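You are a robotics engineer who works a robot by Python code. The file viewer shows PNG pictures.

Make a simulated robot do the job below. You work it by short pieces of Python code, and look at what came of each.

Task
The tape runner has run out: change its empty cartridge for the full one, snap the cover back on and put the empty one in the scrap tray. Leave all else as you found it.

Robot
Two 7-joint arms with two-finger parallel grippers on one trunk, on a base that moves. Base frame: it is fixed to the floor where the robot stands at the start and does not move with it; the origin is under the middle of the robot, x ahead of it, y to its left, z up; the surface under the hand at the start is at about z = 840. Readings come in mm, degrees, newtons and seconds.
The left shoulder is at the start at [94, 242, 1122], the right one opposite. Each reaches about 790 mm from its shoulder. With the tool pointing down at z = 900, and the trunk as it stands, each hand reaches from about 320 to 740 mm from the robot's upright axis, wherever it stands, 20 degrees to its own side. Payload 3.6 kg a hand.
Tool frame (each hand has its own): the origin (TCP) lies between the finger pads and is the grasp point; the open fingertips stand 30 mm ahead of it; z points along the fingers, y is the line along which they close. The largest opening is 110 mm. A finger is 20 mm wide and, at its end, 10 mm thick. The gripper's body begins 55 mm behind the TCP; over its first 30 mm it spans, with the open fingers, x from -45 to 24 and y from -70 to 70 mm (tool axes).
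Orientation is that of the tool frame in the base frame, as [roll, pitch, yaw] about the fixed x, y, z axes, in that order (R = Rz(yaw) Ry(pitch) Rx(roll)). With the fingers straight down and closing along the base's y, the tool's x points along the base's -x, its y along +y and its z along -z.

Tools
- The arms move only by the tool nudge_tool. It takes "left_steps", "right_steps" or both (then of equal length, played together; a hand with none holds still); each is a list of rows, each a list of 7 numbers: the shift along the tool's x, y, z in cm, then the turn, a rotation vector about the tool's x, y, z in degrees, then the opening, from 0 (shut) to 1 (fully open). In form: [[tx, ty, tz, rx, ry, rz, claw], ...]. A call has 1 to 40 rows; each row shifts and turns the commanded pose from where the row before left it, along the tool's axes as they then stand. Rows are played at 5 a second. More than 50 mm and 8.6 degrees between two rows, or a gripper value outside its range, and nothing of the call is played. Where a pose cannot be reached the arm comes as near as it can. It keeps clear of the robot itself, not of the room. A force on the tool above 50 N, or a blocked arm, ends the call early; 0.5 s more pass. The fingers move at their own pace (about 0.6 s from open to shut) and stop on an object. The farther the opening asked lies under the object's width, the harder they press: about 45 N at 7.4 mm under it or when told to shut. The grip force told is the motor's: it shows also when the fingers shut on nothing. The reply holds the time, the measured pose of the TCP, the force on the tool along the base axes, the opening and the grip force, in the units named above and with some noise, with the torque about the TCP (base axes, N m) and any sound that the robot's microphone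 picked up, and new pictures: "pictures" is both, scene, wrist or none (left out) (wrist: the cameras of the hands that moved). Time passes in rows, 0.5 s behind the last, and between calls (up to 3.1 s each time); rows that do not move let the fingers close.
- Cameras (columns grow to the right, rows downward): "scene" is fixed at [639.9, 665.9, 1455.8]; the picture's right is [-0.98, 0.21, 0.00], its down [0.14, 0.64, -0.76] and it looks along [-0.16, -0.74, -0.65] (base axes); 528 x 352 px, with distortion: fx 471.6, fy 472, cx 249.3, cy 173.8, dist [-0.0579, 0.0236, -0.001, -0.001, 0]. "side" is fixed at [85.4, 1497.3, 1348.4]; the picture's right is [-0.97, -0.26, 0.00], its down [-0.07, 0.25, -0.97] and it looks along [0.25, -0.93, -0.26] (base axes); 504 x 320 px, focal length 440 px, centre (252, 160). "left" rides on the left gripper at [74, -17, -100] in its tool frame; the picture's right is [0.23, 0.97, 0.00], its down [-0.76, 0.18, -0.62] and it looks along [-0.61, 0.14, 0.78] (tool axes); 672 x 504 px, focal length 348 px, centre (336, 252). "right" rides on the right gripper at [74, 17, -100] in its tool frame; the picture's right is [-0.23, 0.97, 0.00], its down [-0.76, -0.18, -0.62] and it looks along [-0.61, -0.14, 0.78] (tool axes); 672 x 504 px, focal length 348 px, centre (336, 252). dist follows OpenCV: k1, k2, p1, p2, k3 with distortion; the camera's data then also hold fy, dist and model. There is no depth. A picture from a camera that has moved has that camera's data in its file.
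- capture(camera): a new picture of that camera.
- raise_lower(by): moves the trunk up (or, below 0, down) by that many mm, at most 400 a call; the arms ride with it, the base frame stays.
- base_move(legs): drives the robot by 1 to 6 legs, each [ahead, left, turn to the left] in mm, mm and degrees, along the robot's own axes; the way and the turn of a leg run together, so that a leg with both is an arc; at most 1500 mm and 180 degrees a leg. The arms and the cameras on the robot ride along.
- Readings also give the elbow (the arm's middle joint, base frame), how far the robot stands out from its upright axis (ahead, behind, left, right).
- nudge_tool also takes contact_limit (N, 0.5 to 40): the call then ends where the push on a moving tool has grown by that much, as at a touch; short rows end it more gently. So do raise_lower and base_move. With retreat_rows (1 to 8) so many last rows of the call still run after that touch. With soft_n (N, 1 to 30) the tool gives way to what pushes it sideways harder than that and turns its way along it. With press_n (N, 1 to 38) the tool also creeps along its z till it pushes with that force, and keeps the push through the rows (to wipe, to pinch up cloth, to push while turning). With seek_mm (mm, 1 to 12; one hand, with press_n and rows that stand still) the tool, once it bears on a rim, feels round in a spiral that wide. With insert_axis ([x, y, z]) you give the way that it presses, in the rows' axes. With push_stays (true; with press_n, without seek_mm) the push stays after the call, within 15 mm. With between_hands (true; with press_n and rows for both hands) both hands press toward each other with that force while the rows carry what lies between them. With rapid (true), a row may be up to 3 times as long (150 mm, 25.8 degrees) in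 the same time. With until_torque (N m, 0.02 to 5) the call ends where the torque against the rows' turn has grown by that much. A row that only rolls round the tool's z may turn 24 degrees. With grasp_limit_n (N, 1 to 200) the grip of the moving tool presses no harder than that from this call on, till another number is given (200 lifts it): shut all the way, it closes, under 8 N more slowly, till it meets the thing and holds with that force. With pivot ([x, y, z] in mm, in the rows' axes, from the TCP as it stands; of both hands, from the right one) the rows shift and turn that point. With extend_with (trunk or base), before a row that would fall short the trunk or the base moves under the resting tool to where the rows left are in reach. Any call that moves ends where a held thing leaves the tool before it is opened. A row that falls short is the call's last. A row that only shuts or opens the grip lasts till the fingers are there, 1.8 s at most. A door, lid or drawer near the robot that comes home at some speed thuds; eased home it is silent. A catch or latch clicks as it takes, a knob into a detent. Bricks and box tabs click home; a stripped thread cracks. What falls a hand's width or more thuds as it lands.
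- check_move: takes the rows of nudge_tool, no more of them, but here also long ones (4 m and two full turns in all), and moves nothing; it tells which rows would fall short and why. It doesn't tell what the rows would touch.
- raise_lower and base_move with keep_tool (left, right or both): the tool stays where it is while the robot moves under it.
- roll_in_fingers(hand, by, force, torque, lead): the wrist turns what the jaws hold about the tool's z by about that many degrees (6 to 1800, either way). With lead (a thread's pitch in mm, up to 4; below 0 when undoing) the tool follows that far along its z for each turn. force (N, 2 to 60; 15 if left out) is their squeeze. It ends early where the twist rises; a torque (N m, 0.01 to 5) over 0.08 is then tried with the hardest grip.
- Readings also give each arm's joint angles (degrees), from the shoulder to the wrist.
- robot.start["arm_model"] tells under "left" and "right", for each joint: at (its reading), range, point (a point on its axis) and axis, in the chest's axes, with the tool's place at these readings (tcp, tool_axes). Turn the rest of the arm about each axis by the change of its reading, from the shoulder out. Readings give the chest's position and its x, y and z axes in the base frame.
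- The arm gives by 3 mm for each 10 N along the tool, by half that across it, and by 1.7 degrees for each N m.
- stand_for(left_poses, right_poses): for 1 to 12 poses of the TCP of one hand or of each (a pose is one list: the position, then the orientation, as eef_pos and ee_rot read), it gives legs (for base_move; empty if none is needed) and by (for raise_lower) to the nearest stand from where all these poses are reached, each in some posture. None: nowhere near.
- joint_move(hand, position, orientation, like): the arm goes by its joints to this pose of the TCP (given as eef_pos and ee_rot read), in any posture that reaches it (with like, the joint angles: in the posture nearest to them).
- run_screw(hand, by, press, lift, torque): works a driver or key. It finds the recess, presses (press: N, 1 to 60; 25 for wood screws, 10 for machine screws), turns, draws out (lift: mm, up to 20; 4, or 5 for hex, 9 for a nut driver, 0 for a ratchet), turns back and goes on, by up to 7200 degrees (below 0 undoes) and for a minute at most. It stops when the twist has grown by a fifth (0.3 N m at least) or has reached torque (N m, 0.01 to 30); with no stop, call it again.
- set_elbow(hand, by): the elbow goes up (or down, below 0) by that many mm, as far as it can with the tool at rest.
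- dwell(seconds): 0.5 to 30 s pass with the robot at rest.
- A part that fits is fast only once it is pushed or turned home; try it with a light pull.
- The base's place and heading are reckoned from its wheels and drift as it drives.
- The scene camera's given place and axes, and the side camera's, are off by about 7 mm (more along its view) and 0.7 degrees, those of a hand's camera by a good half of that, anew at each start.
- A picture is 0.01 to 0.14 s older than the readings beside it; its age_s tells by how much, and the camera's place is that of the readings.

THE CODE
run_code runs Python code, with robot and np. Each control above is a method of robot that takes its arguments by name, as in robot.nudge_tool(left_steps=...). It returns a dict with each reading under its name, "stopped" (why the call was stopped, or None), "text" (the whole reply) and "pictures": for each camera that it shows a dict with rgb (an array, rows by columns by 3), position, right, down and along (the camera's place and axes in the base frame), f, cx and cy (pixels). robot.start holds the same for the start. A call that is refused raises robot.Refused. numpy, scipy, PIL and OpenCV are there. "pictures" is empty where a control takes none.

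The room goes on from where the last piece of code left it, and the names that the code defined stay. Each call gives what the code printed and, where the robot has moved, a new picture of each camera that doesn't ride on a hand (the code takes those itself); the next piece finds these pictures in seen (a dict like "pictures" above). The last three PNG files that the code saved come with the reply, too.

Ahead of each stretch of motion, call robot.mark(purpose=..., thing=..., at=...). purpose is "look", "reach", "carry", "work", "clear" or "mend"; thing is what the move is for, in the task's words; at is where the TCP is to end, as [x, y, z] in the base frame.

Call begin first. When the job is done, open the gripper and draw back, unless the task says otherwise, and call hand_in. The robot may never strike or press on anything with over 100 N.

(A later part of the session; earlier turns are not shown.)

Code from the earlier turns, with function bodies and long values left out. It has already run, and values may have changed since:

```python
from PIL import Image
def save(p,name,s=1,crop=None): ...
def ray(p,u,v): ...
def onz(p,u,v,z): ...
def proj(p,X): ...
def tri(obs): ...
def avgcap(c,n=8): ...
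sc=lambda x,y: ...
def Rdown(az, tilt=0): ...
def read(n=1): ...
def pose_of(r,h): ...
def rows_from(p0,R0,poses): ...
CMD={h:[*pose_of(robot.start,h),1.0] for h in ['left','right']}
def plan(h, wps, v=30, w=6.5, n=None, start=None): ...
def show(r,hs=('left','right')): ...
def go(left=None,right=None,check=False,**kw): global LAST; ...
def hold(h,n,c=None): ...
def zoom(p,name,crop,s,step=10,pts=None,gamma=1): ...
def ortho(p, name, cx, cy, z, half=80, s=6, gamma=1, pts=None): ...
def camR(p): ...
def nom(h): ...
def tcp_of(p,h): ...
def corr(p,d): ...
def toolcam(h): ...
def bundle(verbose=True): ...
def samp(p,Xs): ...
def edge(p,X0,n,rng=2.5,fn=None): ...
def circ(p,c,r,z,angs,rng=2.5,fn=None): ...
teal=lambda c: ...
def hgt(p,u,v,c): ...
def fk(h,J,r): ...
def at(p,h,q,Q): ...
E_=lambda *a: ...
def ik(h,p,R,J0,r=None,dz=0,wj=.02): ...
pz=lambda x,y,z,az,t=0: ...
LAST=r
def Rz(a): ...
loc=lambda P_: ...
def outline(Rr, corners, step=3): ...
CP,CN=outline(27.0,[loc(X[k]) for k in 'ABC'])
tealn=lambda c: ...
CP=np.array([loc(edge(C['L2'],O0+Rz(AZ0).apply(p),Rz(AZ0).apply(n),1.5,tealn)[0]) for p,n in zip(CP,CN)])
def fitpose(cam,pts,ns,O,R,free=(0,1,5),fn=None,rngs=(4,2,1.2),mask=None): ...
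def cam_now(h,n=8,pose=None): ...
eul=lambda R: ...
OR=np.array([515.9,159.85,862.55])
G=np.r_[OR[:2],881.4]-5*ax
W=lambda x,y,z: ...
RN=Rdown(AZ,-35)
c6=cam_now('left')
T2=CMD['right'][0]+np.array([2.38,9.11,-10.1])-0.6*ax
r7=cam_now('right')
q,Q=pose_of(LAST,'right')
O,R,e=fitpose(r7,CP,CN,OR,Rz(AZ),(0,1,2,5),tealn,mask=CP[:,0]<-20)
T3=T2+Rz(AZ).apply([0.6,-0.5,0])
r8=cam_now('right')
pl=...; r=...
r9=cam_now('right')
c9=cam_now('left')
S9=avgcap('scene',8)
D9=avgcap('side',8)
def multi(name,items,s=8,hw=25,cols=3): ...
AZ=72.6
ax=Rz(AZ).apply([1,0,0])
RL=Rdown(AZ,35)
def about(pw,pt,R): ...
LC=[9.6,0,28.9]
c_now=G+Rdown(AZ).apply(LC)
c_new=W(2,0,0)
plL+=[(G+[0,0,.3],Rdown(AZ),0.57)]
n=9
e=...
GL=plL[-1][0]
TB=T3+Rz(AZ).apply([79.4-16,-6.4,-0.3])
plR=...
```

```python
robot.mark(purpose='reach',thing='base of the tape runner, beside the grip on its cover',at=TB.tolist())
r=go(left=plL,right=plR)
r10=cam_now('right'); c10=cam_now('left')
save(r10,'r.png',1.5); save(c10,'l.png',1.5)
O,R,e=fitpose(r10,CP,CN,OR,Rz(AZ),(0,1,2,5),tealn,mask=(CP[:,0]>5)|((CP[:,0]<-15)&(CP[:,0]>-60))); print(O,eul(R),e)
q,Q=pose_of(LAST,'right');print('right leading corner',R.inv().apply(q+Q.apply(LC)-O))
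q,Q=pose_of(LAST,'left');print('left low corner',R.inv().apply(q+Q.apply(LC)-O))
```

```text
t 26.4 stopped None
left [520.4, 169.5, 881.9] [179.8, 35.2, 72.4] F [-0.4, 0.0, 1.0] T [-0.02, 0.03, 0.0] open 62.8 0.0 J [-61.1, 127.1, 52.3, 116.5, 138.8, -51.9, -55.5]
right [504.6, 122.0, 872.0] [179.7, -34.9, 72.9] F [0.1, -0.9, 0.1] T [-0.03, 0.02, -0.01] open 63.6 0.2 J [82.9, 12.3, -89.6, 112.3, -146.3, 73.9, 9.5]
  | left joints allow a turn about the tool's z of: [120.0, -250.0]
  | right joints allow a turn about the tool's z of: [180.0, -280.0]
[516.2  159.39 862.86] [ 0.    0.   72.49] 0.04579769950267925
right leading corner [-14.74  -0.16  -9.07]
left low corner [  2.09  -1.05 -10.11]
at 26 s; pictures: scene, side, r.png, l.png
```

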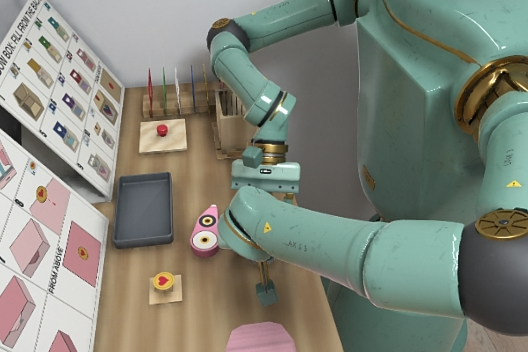

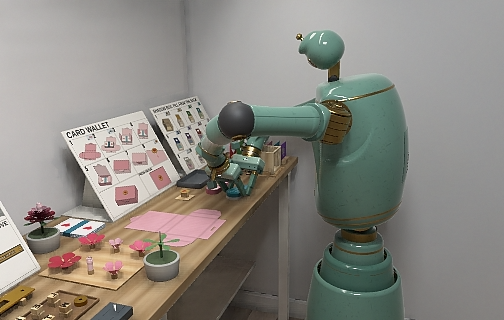

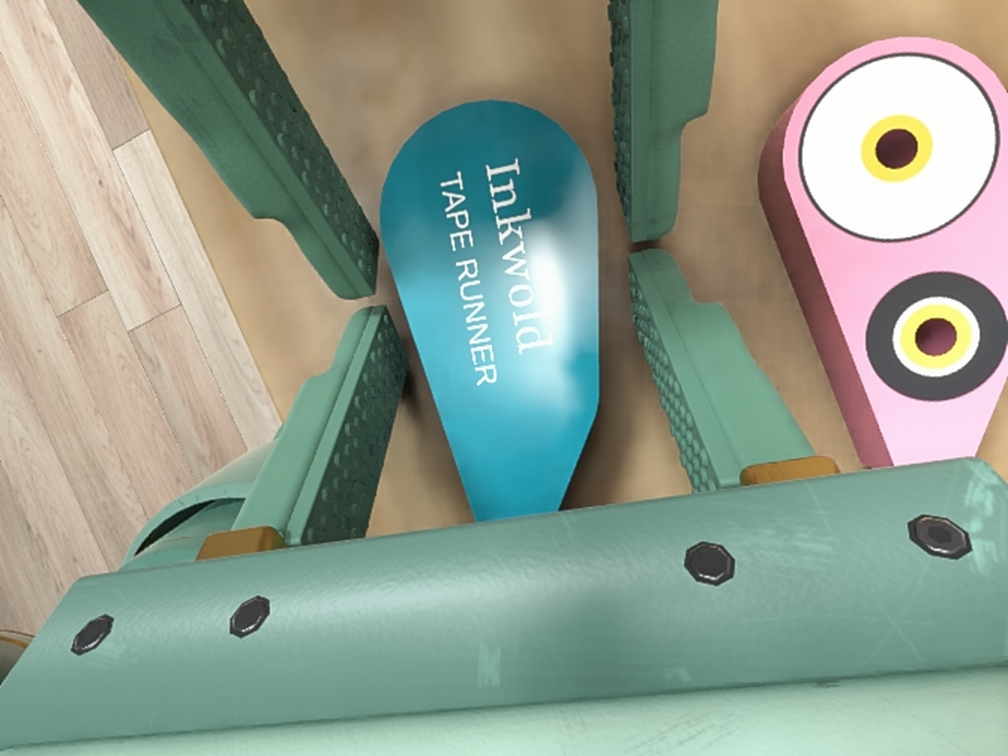

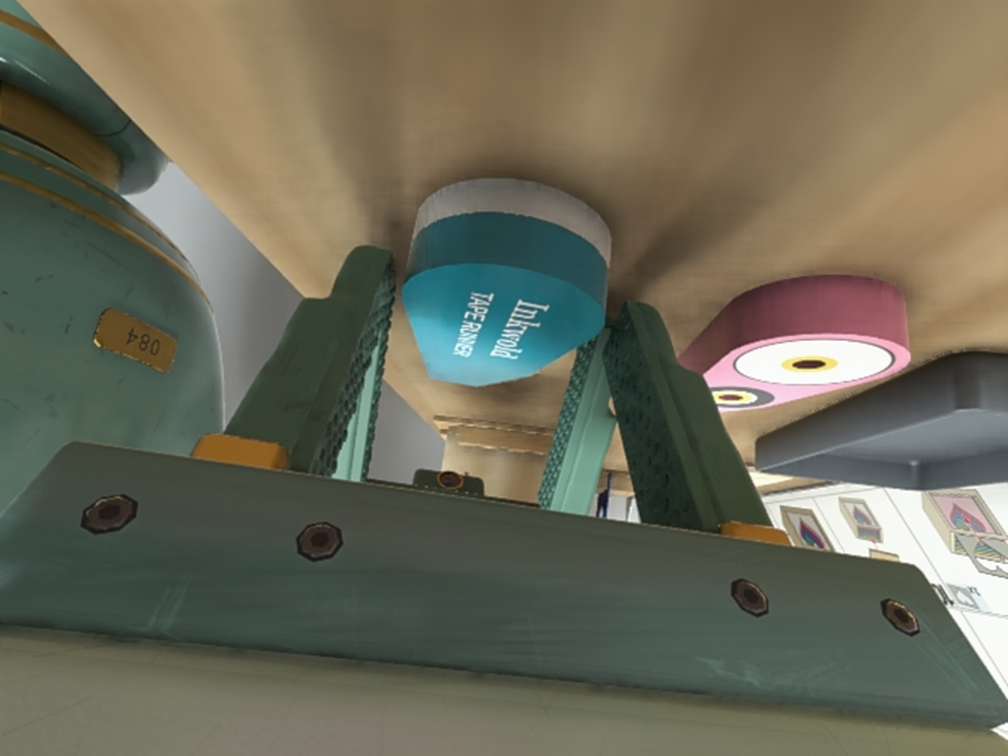

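```python
OR=O.copy(); AZ=eul(R)[2]
for fr in [(0,1,2,5),(0,1,2,3,4,5)]:
    O2,R2,e=fitpose(c10,CP,CN,OR,Rz(AZ),fr,None,rngs=(3,2,1.5)); print(O2,eul(R2),e)
    q,Q=pose_of(LAST,'left');print('left low corner',R2.inv().apply(q+Q.apply(LC)-O2))
zoom(c10,'a.png',(230,105,450,275),5,pts=np.r_[proj(c10,O2+R2.apply(CP)),proj(c10,O2+R2.apply(CP[CP[:,0]>0]-[0,0,12])),proj(c10,O2+R2.apply(CP[CP[:,0]>0]-[0,0,22]))],gamma=.7)
ortho(r10,'b.png',595,100,OR[2]-5,half=60,s=7)
```

```text
[516.23 159.19 863.35] [ 0.    0.   72.51] 0.17590262323757938
left low corner [  2.27  -0.97 -10.6 ]
[516.16 158.85 863.19] [-0.05  0.19 72.49] 0.1765741356611401
left low corner [  2.65  -0.92 -10.43]
at 26 s; pictures: a.png, b.png
```

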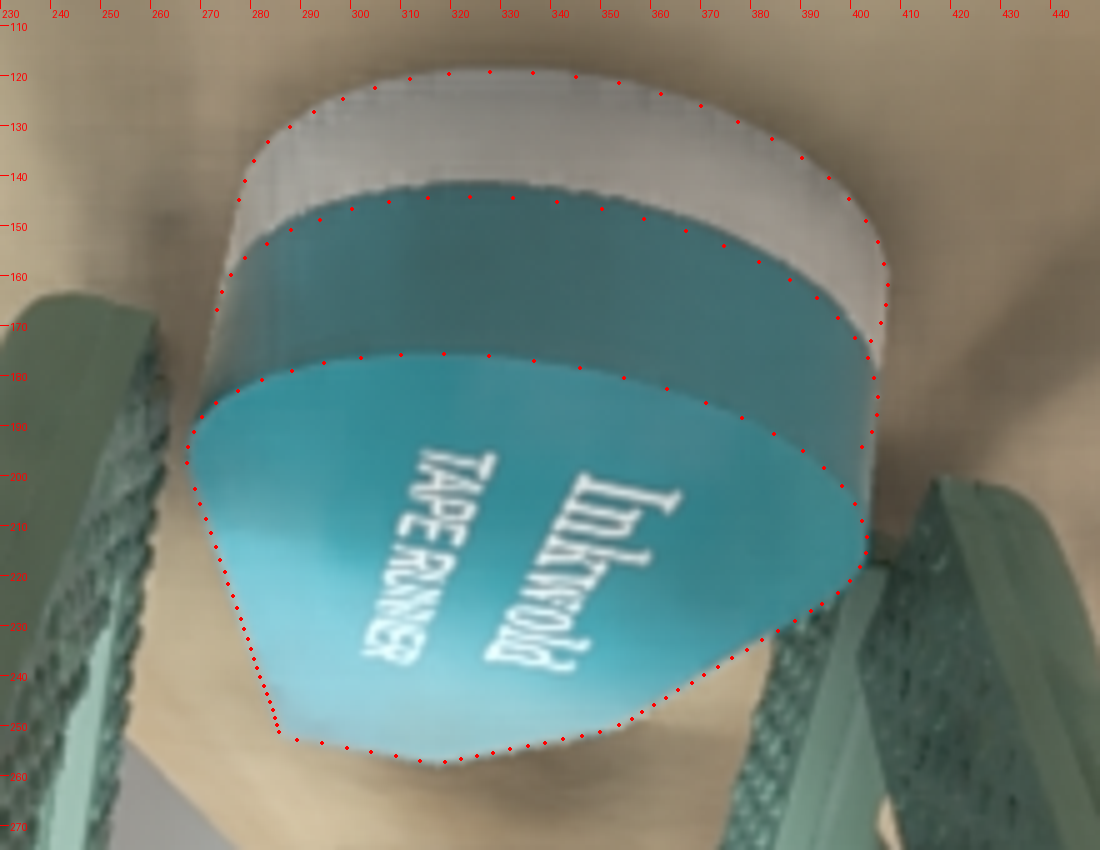

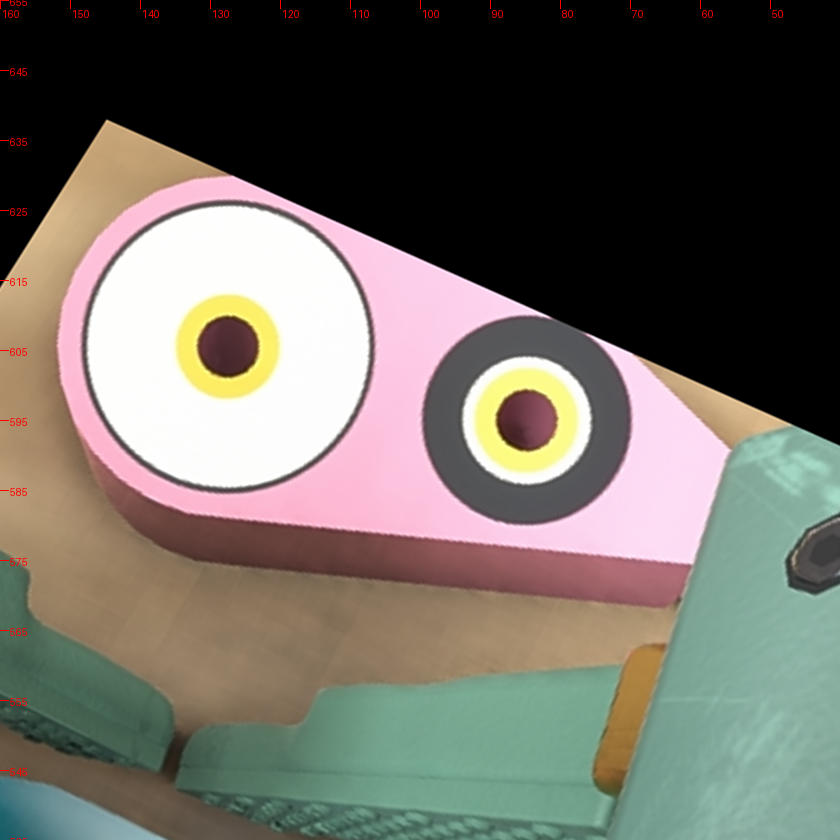

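```python
ax=Rz(AZ).apply([1,0,0]); ay=Rz(AZ).apply([0,1,0]); up=np.array([0,0,1.])
GL=GL+1.0*ay
robot.mark(purpose='work',thing='cover of the tape runner',at=(GL+9*up).tolist())
r=go(left=[(GL,RL,0.52),(GL,RL,0.0),(GL,RL,0.0)]+[(GL+z*up,RL,0.0) for z in(2.5,6.5,9)],right=hold('right',3)+[(TB+0.5*up,RN,.58)])
r11=cam_now('right'); c11=cam_now('left')
MR=(CP[:,0]>8)|((CP[:,0]<-22)&(CP[:,0]>-58))
O,R,e=fitpose(r11,CP,CN,OR+8*up,Rz(AZ),(0,1,2,5),tealn,mask=MR); print(O,eul(R),e)
q,Q=pose_of(LAST,'right');print('right leading corner',R.inv().apply(q+Q.apply(LC)-O))
O2,R2,e=fitpose(c11,CP,CN,OR+8*up,Rz(AZ),(0,1,2,3,4,5),None,rngs=(3,2,1.5)); print(O2,eul(R2),e)
save(r11,'r.png',1.5); zoom(c11,'a.png',(230,105,450,275),5,gamma=.7)
```

```text
t 28.0 stopped None
left [518.5, 170.5, 890.5] [179.9, 34.9, 72.5] F [0.0, -0.1, 0.2] T [0.0, 0.0, 0.0] open 52.9 44.4 J [-58.0, 127.8, 50.0, 117.2, 140.6, -51.4, -56.0]
right [503.7, 122.6, 871.4] [179.7, -35.1, 73.0] F [-0.2, 0.2, 0.6] T [-0.01, 0.03, 0.0] open 63.6 0.0 J [82.7, 12.3, -89.7, 112.2, -146.4, 73.8, 9.5]
  | left joints allow a turn about the tool's z of: [120.0, -250.0]
  | right joints allow a turn about the tool's z of: [180.0, -280.0]
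[514.56 159.91 870.4 ] [ 0.    0.   72.43] 0.04554560372278993
right leading corner [-14.38  -0.82 -17.12]
[515.36 160.26 871.39] [-0.04 -0.14 72.21] 0.18791765672844574
at 28 s; pictures: scene, side, r.png, a.png
```

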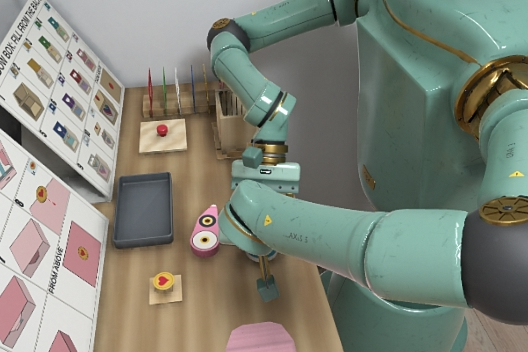

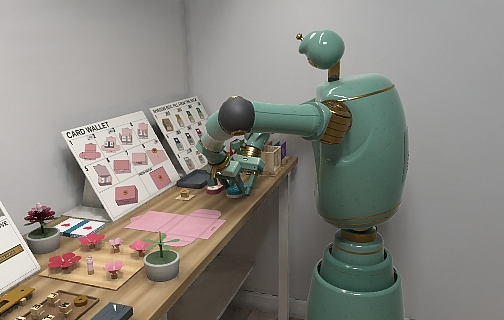

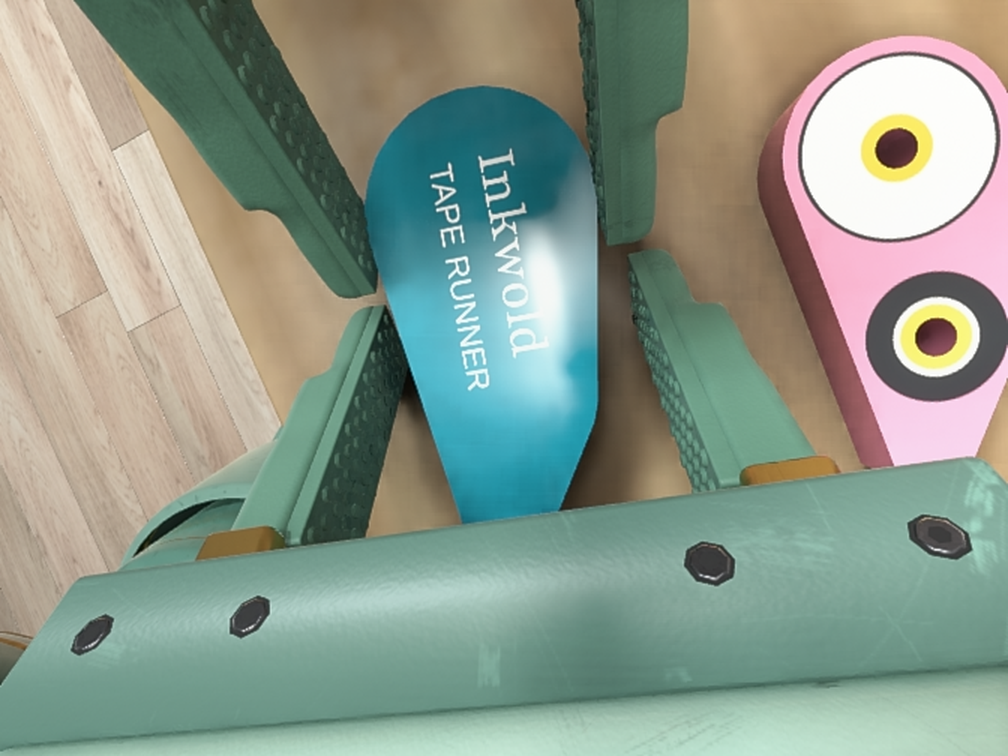

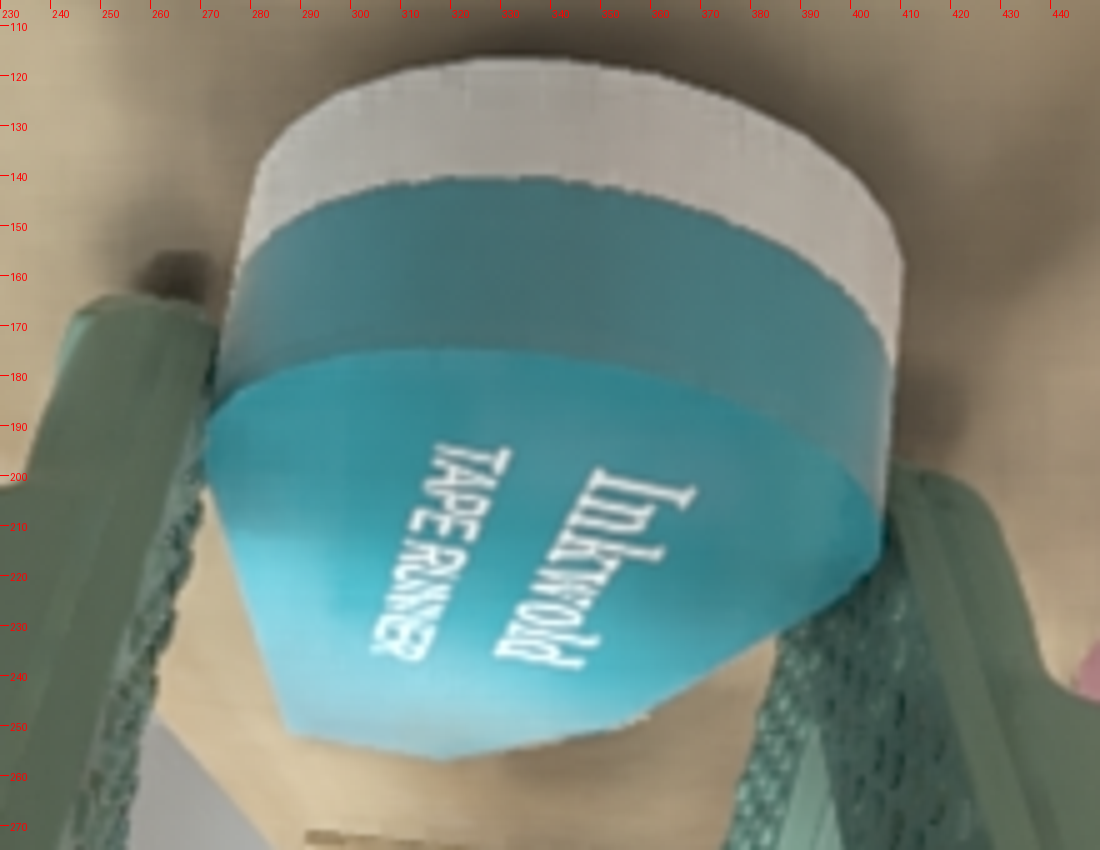

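```python
TB2=TB+0.3*up+0.8*ay
r=go(right=[(TB2,RN,0.52)]+[(TB2,RN,0.0)]*3,grasp_limit_n=25)
robot.mark(purpose='work',thing='cover of the tape runner',at=(GL+22*up).tolist())
pl=plan('left',[(GL+22*up,RL,0.0)],n=5)
r=go(left=pl+[pl[-1]]*2,contact_limit=30)
r12=cam_now('right'); c12=cam_now('left')
save(r12,'r.png',1.5); zoom(c12,'a.png',(230,75,450,275),5,gamma=.7)
```

```text
t 29.6 stopped None
left [518.8, 170.7, 890.7] [179.9, 34.9, 72.6] F [1.8, 0.1, 0.5] T [0.0, 0.01, 0.0] open 52.9 44.6 J [-58.0, 127.7, 50.0, 117.2, 140.7, -51.4, -56.0]
right [503.2, 122.4, 871.6] [179.8, -34.8, 72.9] F [-0.7, 0.2, -0.1] T [-0.04, 0.01, 0.04] open 48.5 22.1 J [82.8, 12.3, -89.6, 112.2, -146.1, 73.8, 9.3]
  | right joints allow a turn about the tool's z of: [180.0, -280.0]
t 31.2 stopped None
left [520.0, 170.2, 904.2] [180.0, 35.1, 72.5] F [0.0, 0.1, -0.4] T [-0.01, 0.02, 0.01] open 52.9 45.2 J [-56.0, 127.3, 50.3, 117.8, 142.1, -53.0, -54.9]
right [503.7, 122.4, 871.5] [179.9, -34.8, 72.8] F [-0.3, -0.3, 0.1] T [-0.01, 0.02, 0.01] open 47.9 21.6 J [82.8, 12.3, -89.6, 112.1, -146.1, 73.8, 9.4]
  | left joints allow a turn about the tool's z of: [120.0, -250.0]
  | heard: pop
at 31 s; pictures: scene, side, r.png, a.png
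```

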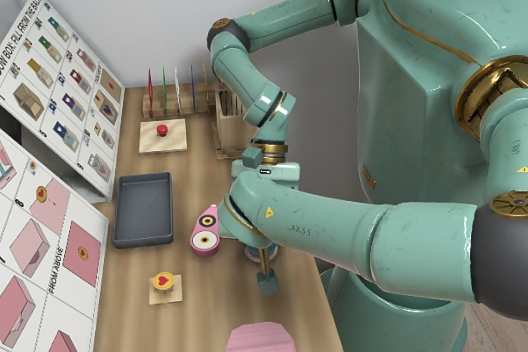

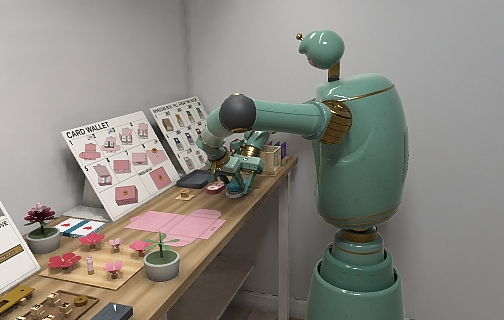

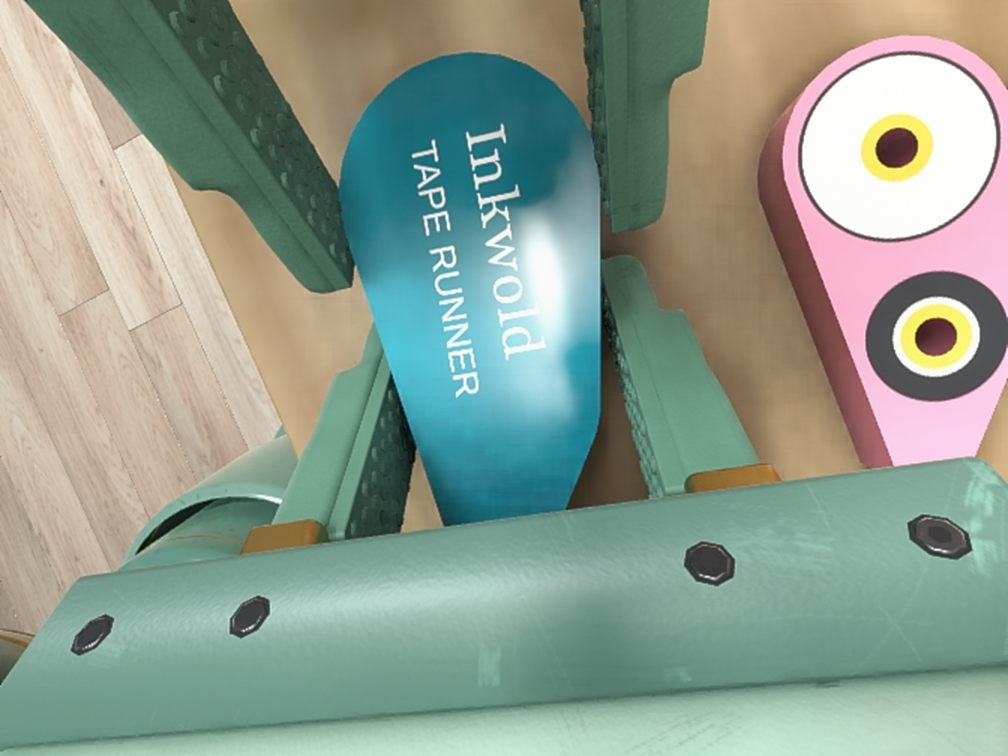

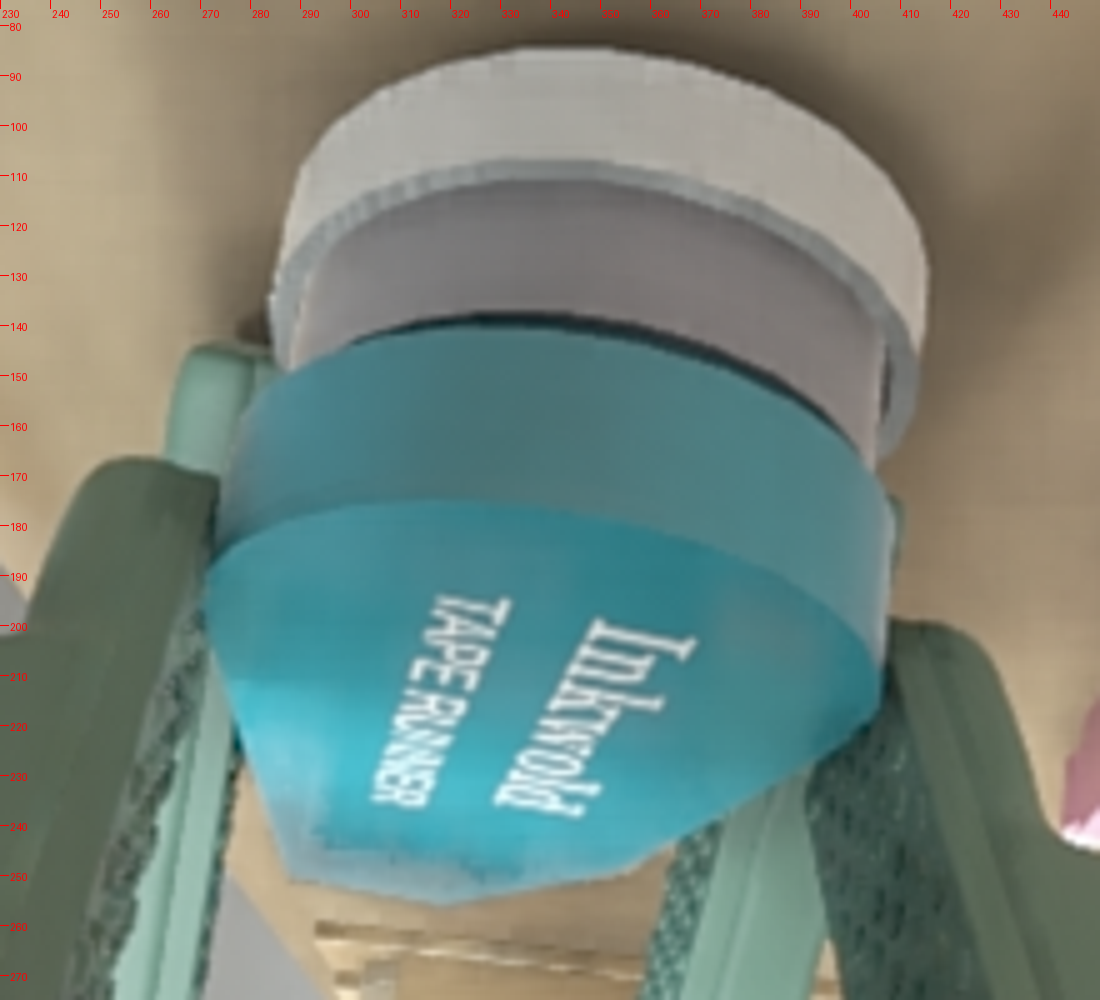

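```python
O2,R2,e=fitpose(c12,CP,CN,OR+21.5*up,Rz(AZ),(0,1,2,3,4,5),None,rngs=(3,2,1.5)); print('cover by left',O2,eul(R2),e)
O3,R3,e=fitpose(r12,CP,CN,OR+21.5*up,Rz(AZ),(0,1,2,3,4,5),tealn,mask=MR); print('cover by right',O3,eul(R3),e)
PARK=np.array([535,325,930.])
plL=plan('left',[(GL+31*up+14*ax,RL,0),(GL+37*up+75*ax,RL,0),(PARK,RL,0)],v=24)
lc0=TB2+RN.apply(LC); plR=hold('right',5); n=9
for i in range(1,n+1):
    t=i/n; th=35-24*(3*t*t-2*t**3); R_=Rdown(AZ+.2,-th)
    plR.append((about(lc0-up*19.2*(np.sin(np.radians(35))-np.sin(np.radians(th))),LC,R_),R_,0.0))
go(left=plL,right=plR,check=True)
robot.mark(purpose='carry',thing='cover aside, base of the tape runner onto the table',at=PARK.tolist())
r=go(left=plL,right=plR)
r13=cam_now('right'); c13=cam_now('left')
save(r13,'r.png',2); save(c13,'l.png',1.5)
```

```text
cover by left [516.77 159.91 885.13] [-0.01 -0.42 72.22] 0.172932534142693
cover by right [514.71 159.62 883.87] [ 0.51 -0.74 72.18] 0.034619786457072074
every row is in reach
t 34.5 stopped None
left [534.2, 324.7, 928.2] [179.9, 34.9, 72.4] F [0.3, -0.7, -0.4] T [-0.02, -0.04, 0.02] open 52.9 44.7 J [-48.1, 108.8, 46.7, 104.9, 155.8, -82.6, -66.4]
right [506.0, 131.5, 872.6] [-180.0, -10.9, 72.6] F [0.5, 0.0, 1.9] T [0.1, -0.03, 0.04] open 47.7 25.7 J [94.5, -2.2, -94.1, 95.0, -129.9, 92.0, -1.8]
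  | left joints allow a turn about the tool's z of: [110.0, -250.0]
  | right joints allow a turn about the tool's z of: [190.0, -180.0]
at 34 s; pictures: scene, side, r.png, l.png
```

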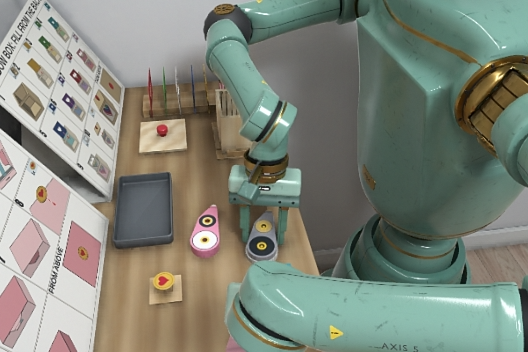

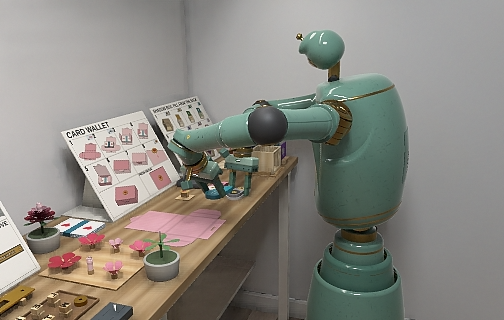

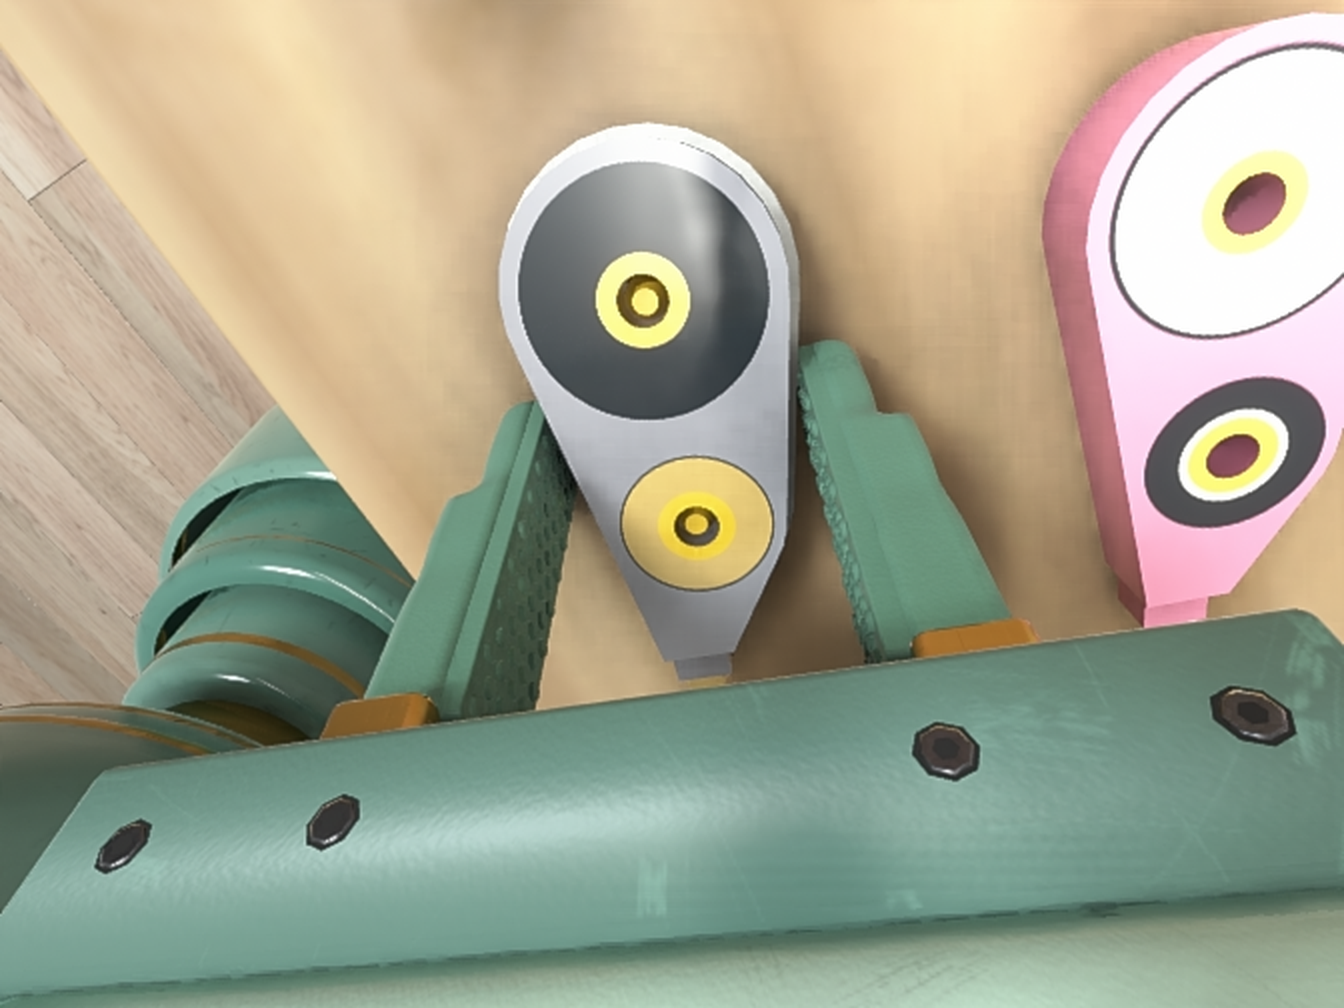

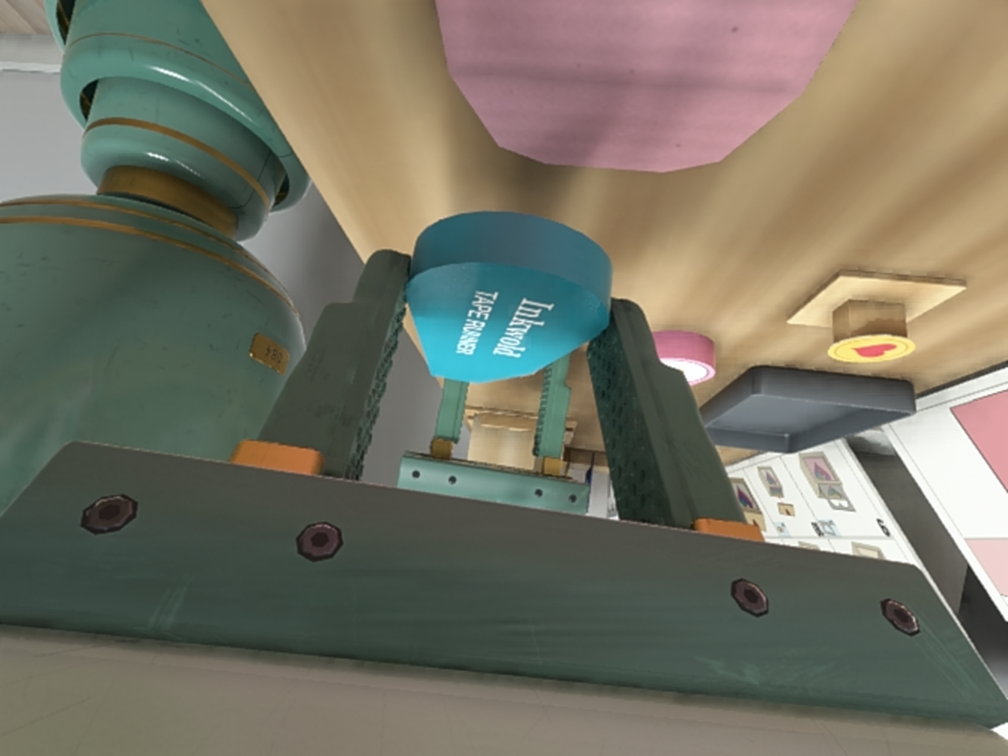

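```python
for nm,cam in [('r10',r10),('r13',r13),('c6',c6),('c10',c10)]:
    for z in [857,859]:
        a=circ(cam,(605.5,127.5),7.4,z,np.arange(0,360,12),2.0)[0] if nm!='c10' else None
        b=circ(cam,(595,85),15,z,np.arange(0,360,12),3)[0]
        print(nm,z,a,b)
print(tri([(r10,896.5/1.5,148.5/1.5),(c10,815/1.5,364/1.5),(r13,1255/2,203/2),(c6,815/1.5,372.5/1.5)]))
ortho(r13,'a.png',550,120,858,half=85,s=6)
zoom(r13,'b.png',(240,50,420,350),4,gamma=1.5)
```

```text
r10 857 [606.03 127.48   7.47] [595.44  84.47  15.07]
r10 859 [604.75 127.42   7.36] [594.39  85.04  14.86]
r13 857 [605.66 127.39   7.38] [595.    84.36  15.06]
r13 859 [604.68 128.13   7.17] [594.13  85.91  14.84]
c6 857 [605.32 127.16   7.4 ] [594.77  84.19  14.92]
c6 859 [605.33 127.67   6.13] [593.9   86.69  14.45]
c10 857 None [594.9   84.69  14.69]
c10 859 None [594.21  86.34  14.82]
(array([605.76, 127.65, 857.62]), [np.float64(0.19317611942881818), np.float64(1.3337765574485303), np.float64(0.30142892409754407), np.float64(0.9095064455647558)])
at 34 s; pictures: a.png, b.png
```

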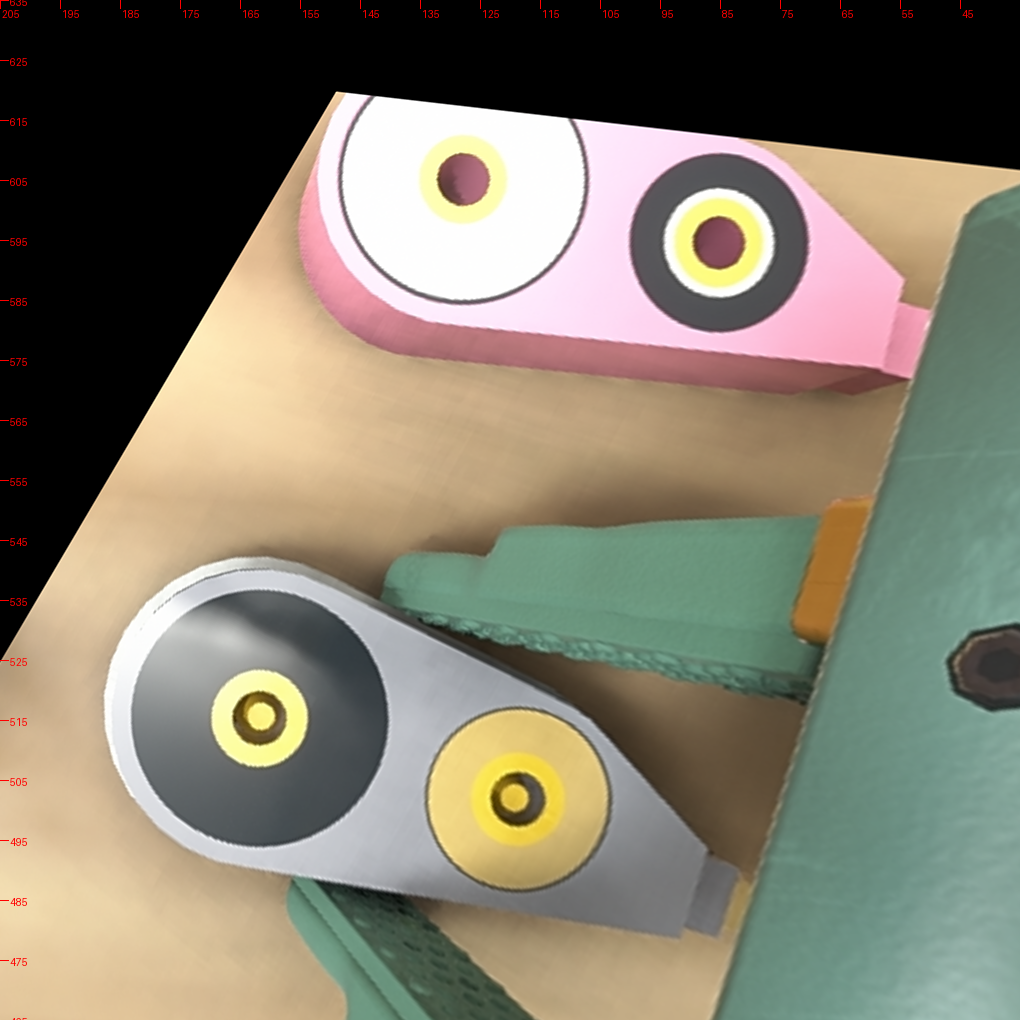

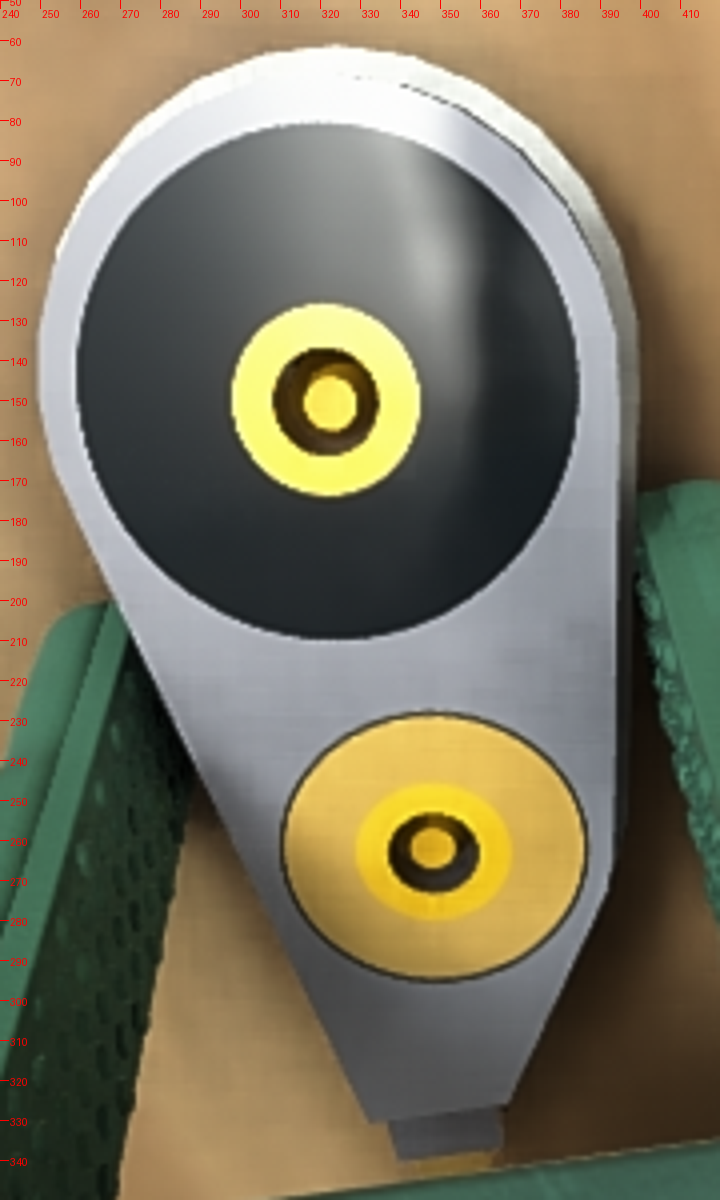

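```python
def ring(cx,r,n):
    a=np.linspace(0,2*np.pi,n,endpoint=False); N=np.c_[np.cos(a),np.sin(a),0*a]; return N*r+[cx,0,0],N
def cat(*a): return np.vstack([x[0] for x in a]),np.vstack([x[1] for x in a])
lum=lambda c:c.sum(1)
print('pink rings',circ(r10,(605.7,127.5),21,857.5,np.arange(0,360,10),1.2,lambda c:-lum(c))[0],circ(r10,(605.7,127.5),24.5,857.5,np.arange(10,160,6),1.5)[0],circ(r10,(595.2,84.6),15,857.5,np.arange(10,330,10),1.2)[0],circ(r10,(605.7,127.5),4.4,857.5,np.arange(0,360,10),1.2)[0])
EP,EN=cat(ring(0,21,40),ring(-44,15,30),ring(0,4.4,12),ring(-44,4.4,12))
dark=lambda c:-lum(c)
for fr in [(0,1,2,5),(0,1,2,3,4,5)]:
    OP,RP_,e=fitpose(r10,EP,EN,[605.7,127.5,857.5],Rz(76.2),fr,dark,rngs=(1.5,1.2));print('pink',OP,eul(RP_),e)
    OE,RE,e=fitpose(r13,EP,EN,[515.5,162,859.5],Rz(72.5),fr,dark,rngs=(2.5,1.5,1.2));print('grey',OE,eul(RE),e)
```

```text
pink rings [605.68 127.41  21.08] [605.69 127.43  24.38] [595.14  84.61  15.  ] [605.69 127.39   4.42]
pink [605.52 127.42 857.8 ] [ 0.    0.   76.15] 0.02203788811165474
grey [515.76 162.05 860.54] [ 0.    0.   72.67] 0.277394595683201
pink [605.49 127.41 857.81] [-0.1  -0.18 76.27] 0.02453589420289589
grey [515.71 162.07 859.94] [ 0.86  1.48 72.75] 0.22353264823411667
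at 34 s; pictures: none, as the robot has not moved
```

```python
RV=Rdown(72.7); GE=np.r_[OE[:2],880.8]-4*ax
robot.mark(purpose='reach',thing='empty cartridge',at=GE.tolist())
p0,Q0,_=CMD['right']
pl=[(p0,Q0,0.55)]+plan('right',[(GE,RV,0.55)],n=4,start=(p0,Q0,.55))
r=go(right=pl)
r14=cam_now('right')
for fr in [(0,1,2,3,4,5),(0,1,2,5)]:
    OE,RE,e=fitpose(r14,EP,EN,OE,Rz(72.7),fr,dark,rngs=(2.5,1.5,1.2));print('grey',OE,eul(RE),e)
q,Q=pose_of(LAST,'right');print('tip centre',RE.inv().apply(q+Q.apply([0,0,28.9])-OE))
save(r14,'r.png',1.5)
```

```text
t 36.2 stopped None
left [534.4, 324.5, 928.3] [179.9, 34.9, 72.4] F [-0.5, -0.1, -0.3] T [-0.01, 0.0, 0.03] open 52.9 44.9 J [-48.1, 108.8, 46.7, 104.9, 155.8, -82.6, -66.4]
right [514.1, 158.1, 880.9] [179.9, 0.3, 72.7] F [-0.3, 0.2, -0.5] T [-0.02, 0.0, -0.01] open 60.3 0.0 J [99.4, -14.2, -96.9, 77.0, -122.2, 100.7, -12.6]
  | right joints allow a turn about the tool's z of: [200.0, -160.0]
grey [515.29 162.28 859.7 ] [ 0.11  0.63 72.87] 0.15124237398465387
grey [515.43 162.51 860.24] [ 0.    0.   72.77] 0.24930401395087565
tip centre [-4.75 -0.08 -8.24]
at 36 s; pictures: scene, side, r.png
```

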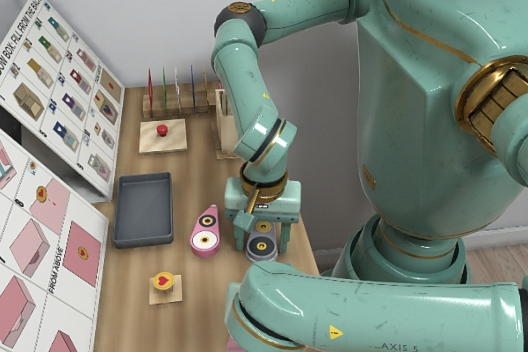

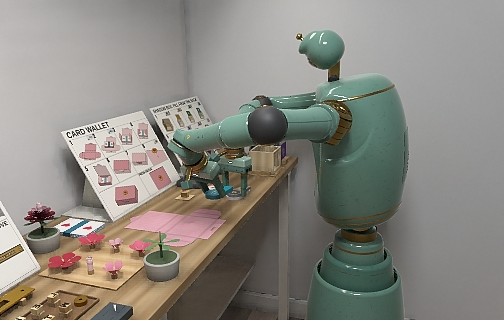

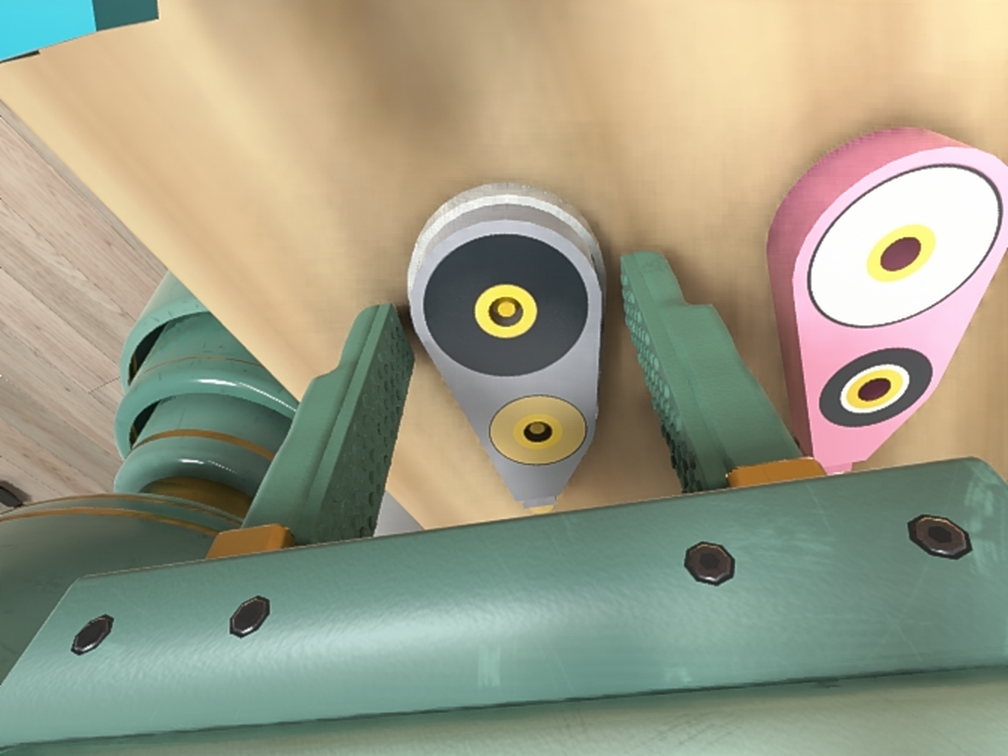

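```python
robot.mark(purpose='work',thing='empty cartridge',at=(GE+9*up).tolist())
S14=avgcap('scene',8)
r=go(right=[(GE,RV,0.0)]*2+[(GE+z*up,RV,0.0) for z in(1.5,4,7,9)],grasp_limit_n=25)
r15=cam_now('right'); S15=avgcap('scene',8)
multi('a.png',[(r14,336,190,1),(r15,336,190,1)],s=4,hw=85,cols=2)
multi('b.png',[(S14,262,240,1),(S15,262,240,1)],s=8,hw=35,cols=2)
```

```text
t 38.3 stopped None
left [534.4, 324.7, 928.2] [179.9, 34.9, 72.5] F [-0.1, 0.4, -0.8] T [0.01, -0.05, 0.0] open 52.9 45.0 J [-48.1, 108.8, 46.7, 104.9, 155.7, -82.6, -66.4]
right [514.0, 155.9, 890.2] [-180.0, 0.0, 72.8] F [-0.3, 0.3, 0.6] T [0.03, 0.05, -0.01] open 47.8 22.2 J [100.4, -13.6, -96.2, 77.9, -121.6, 101.2, -12.6]
  | right joints allow a turn about the tool's z of: [200.0, -160.0]
at 38 s; pictures: scene, side, a.png, b.png
```

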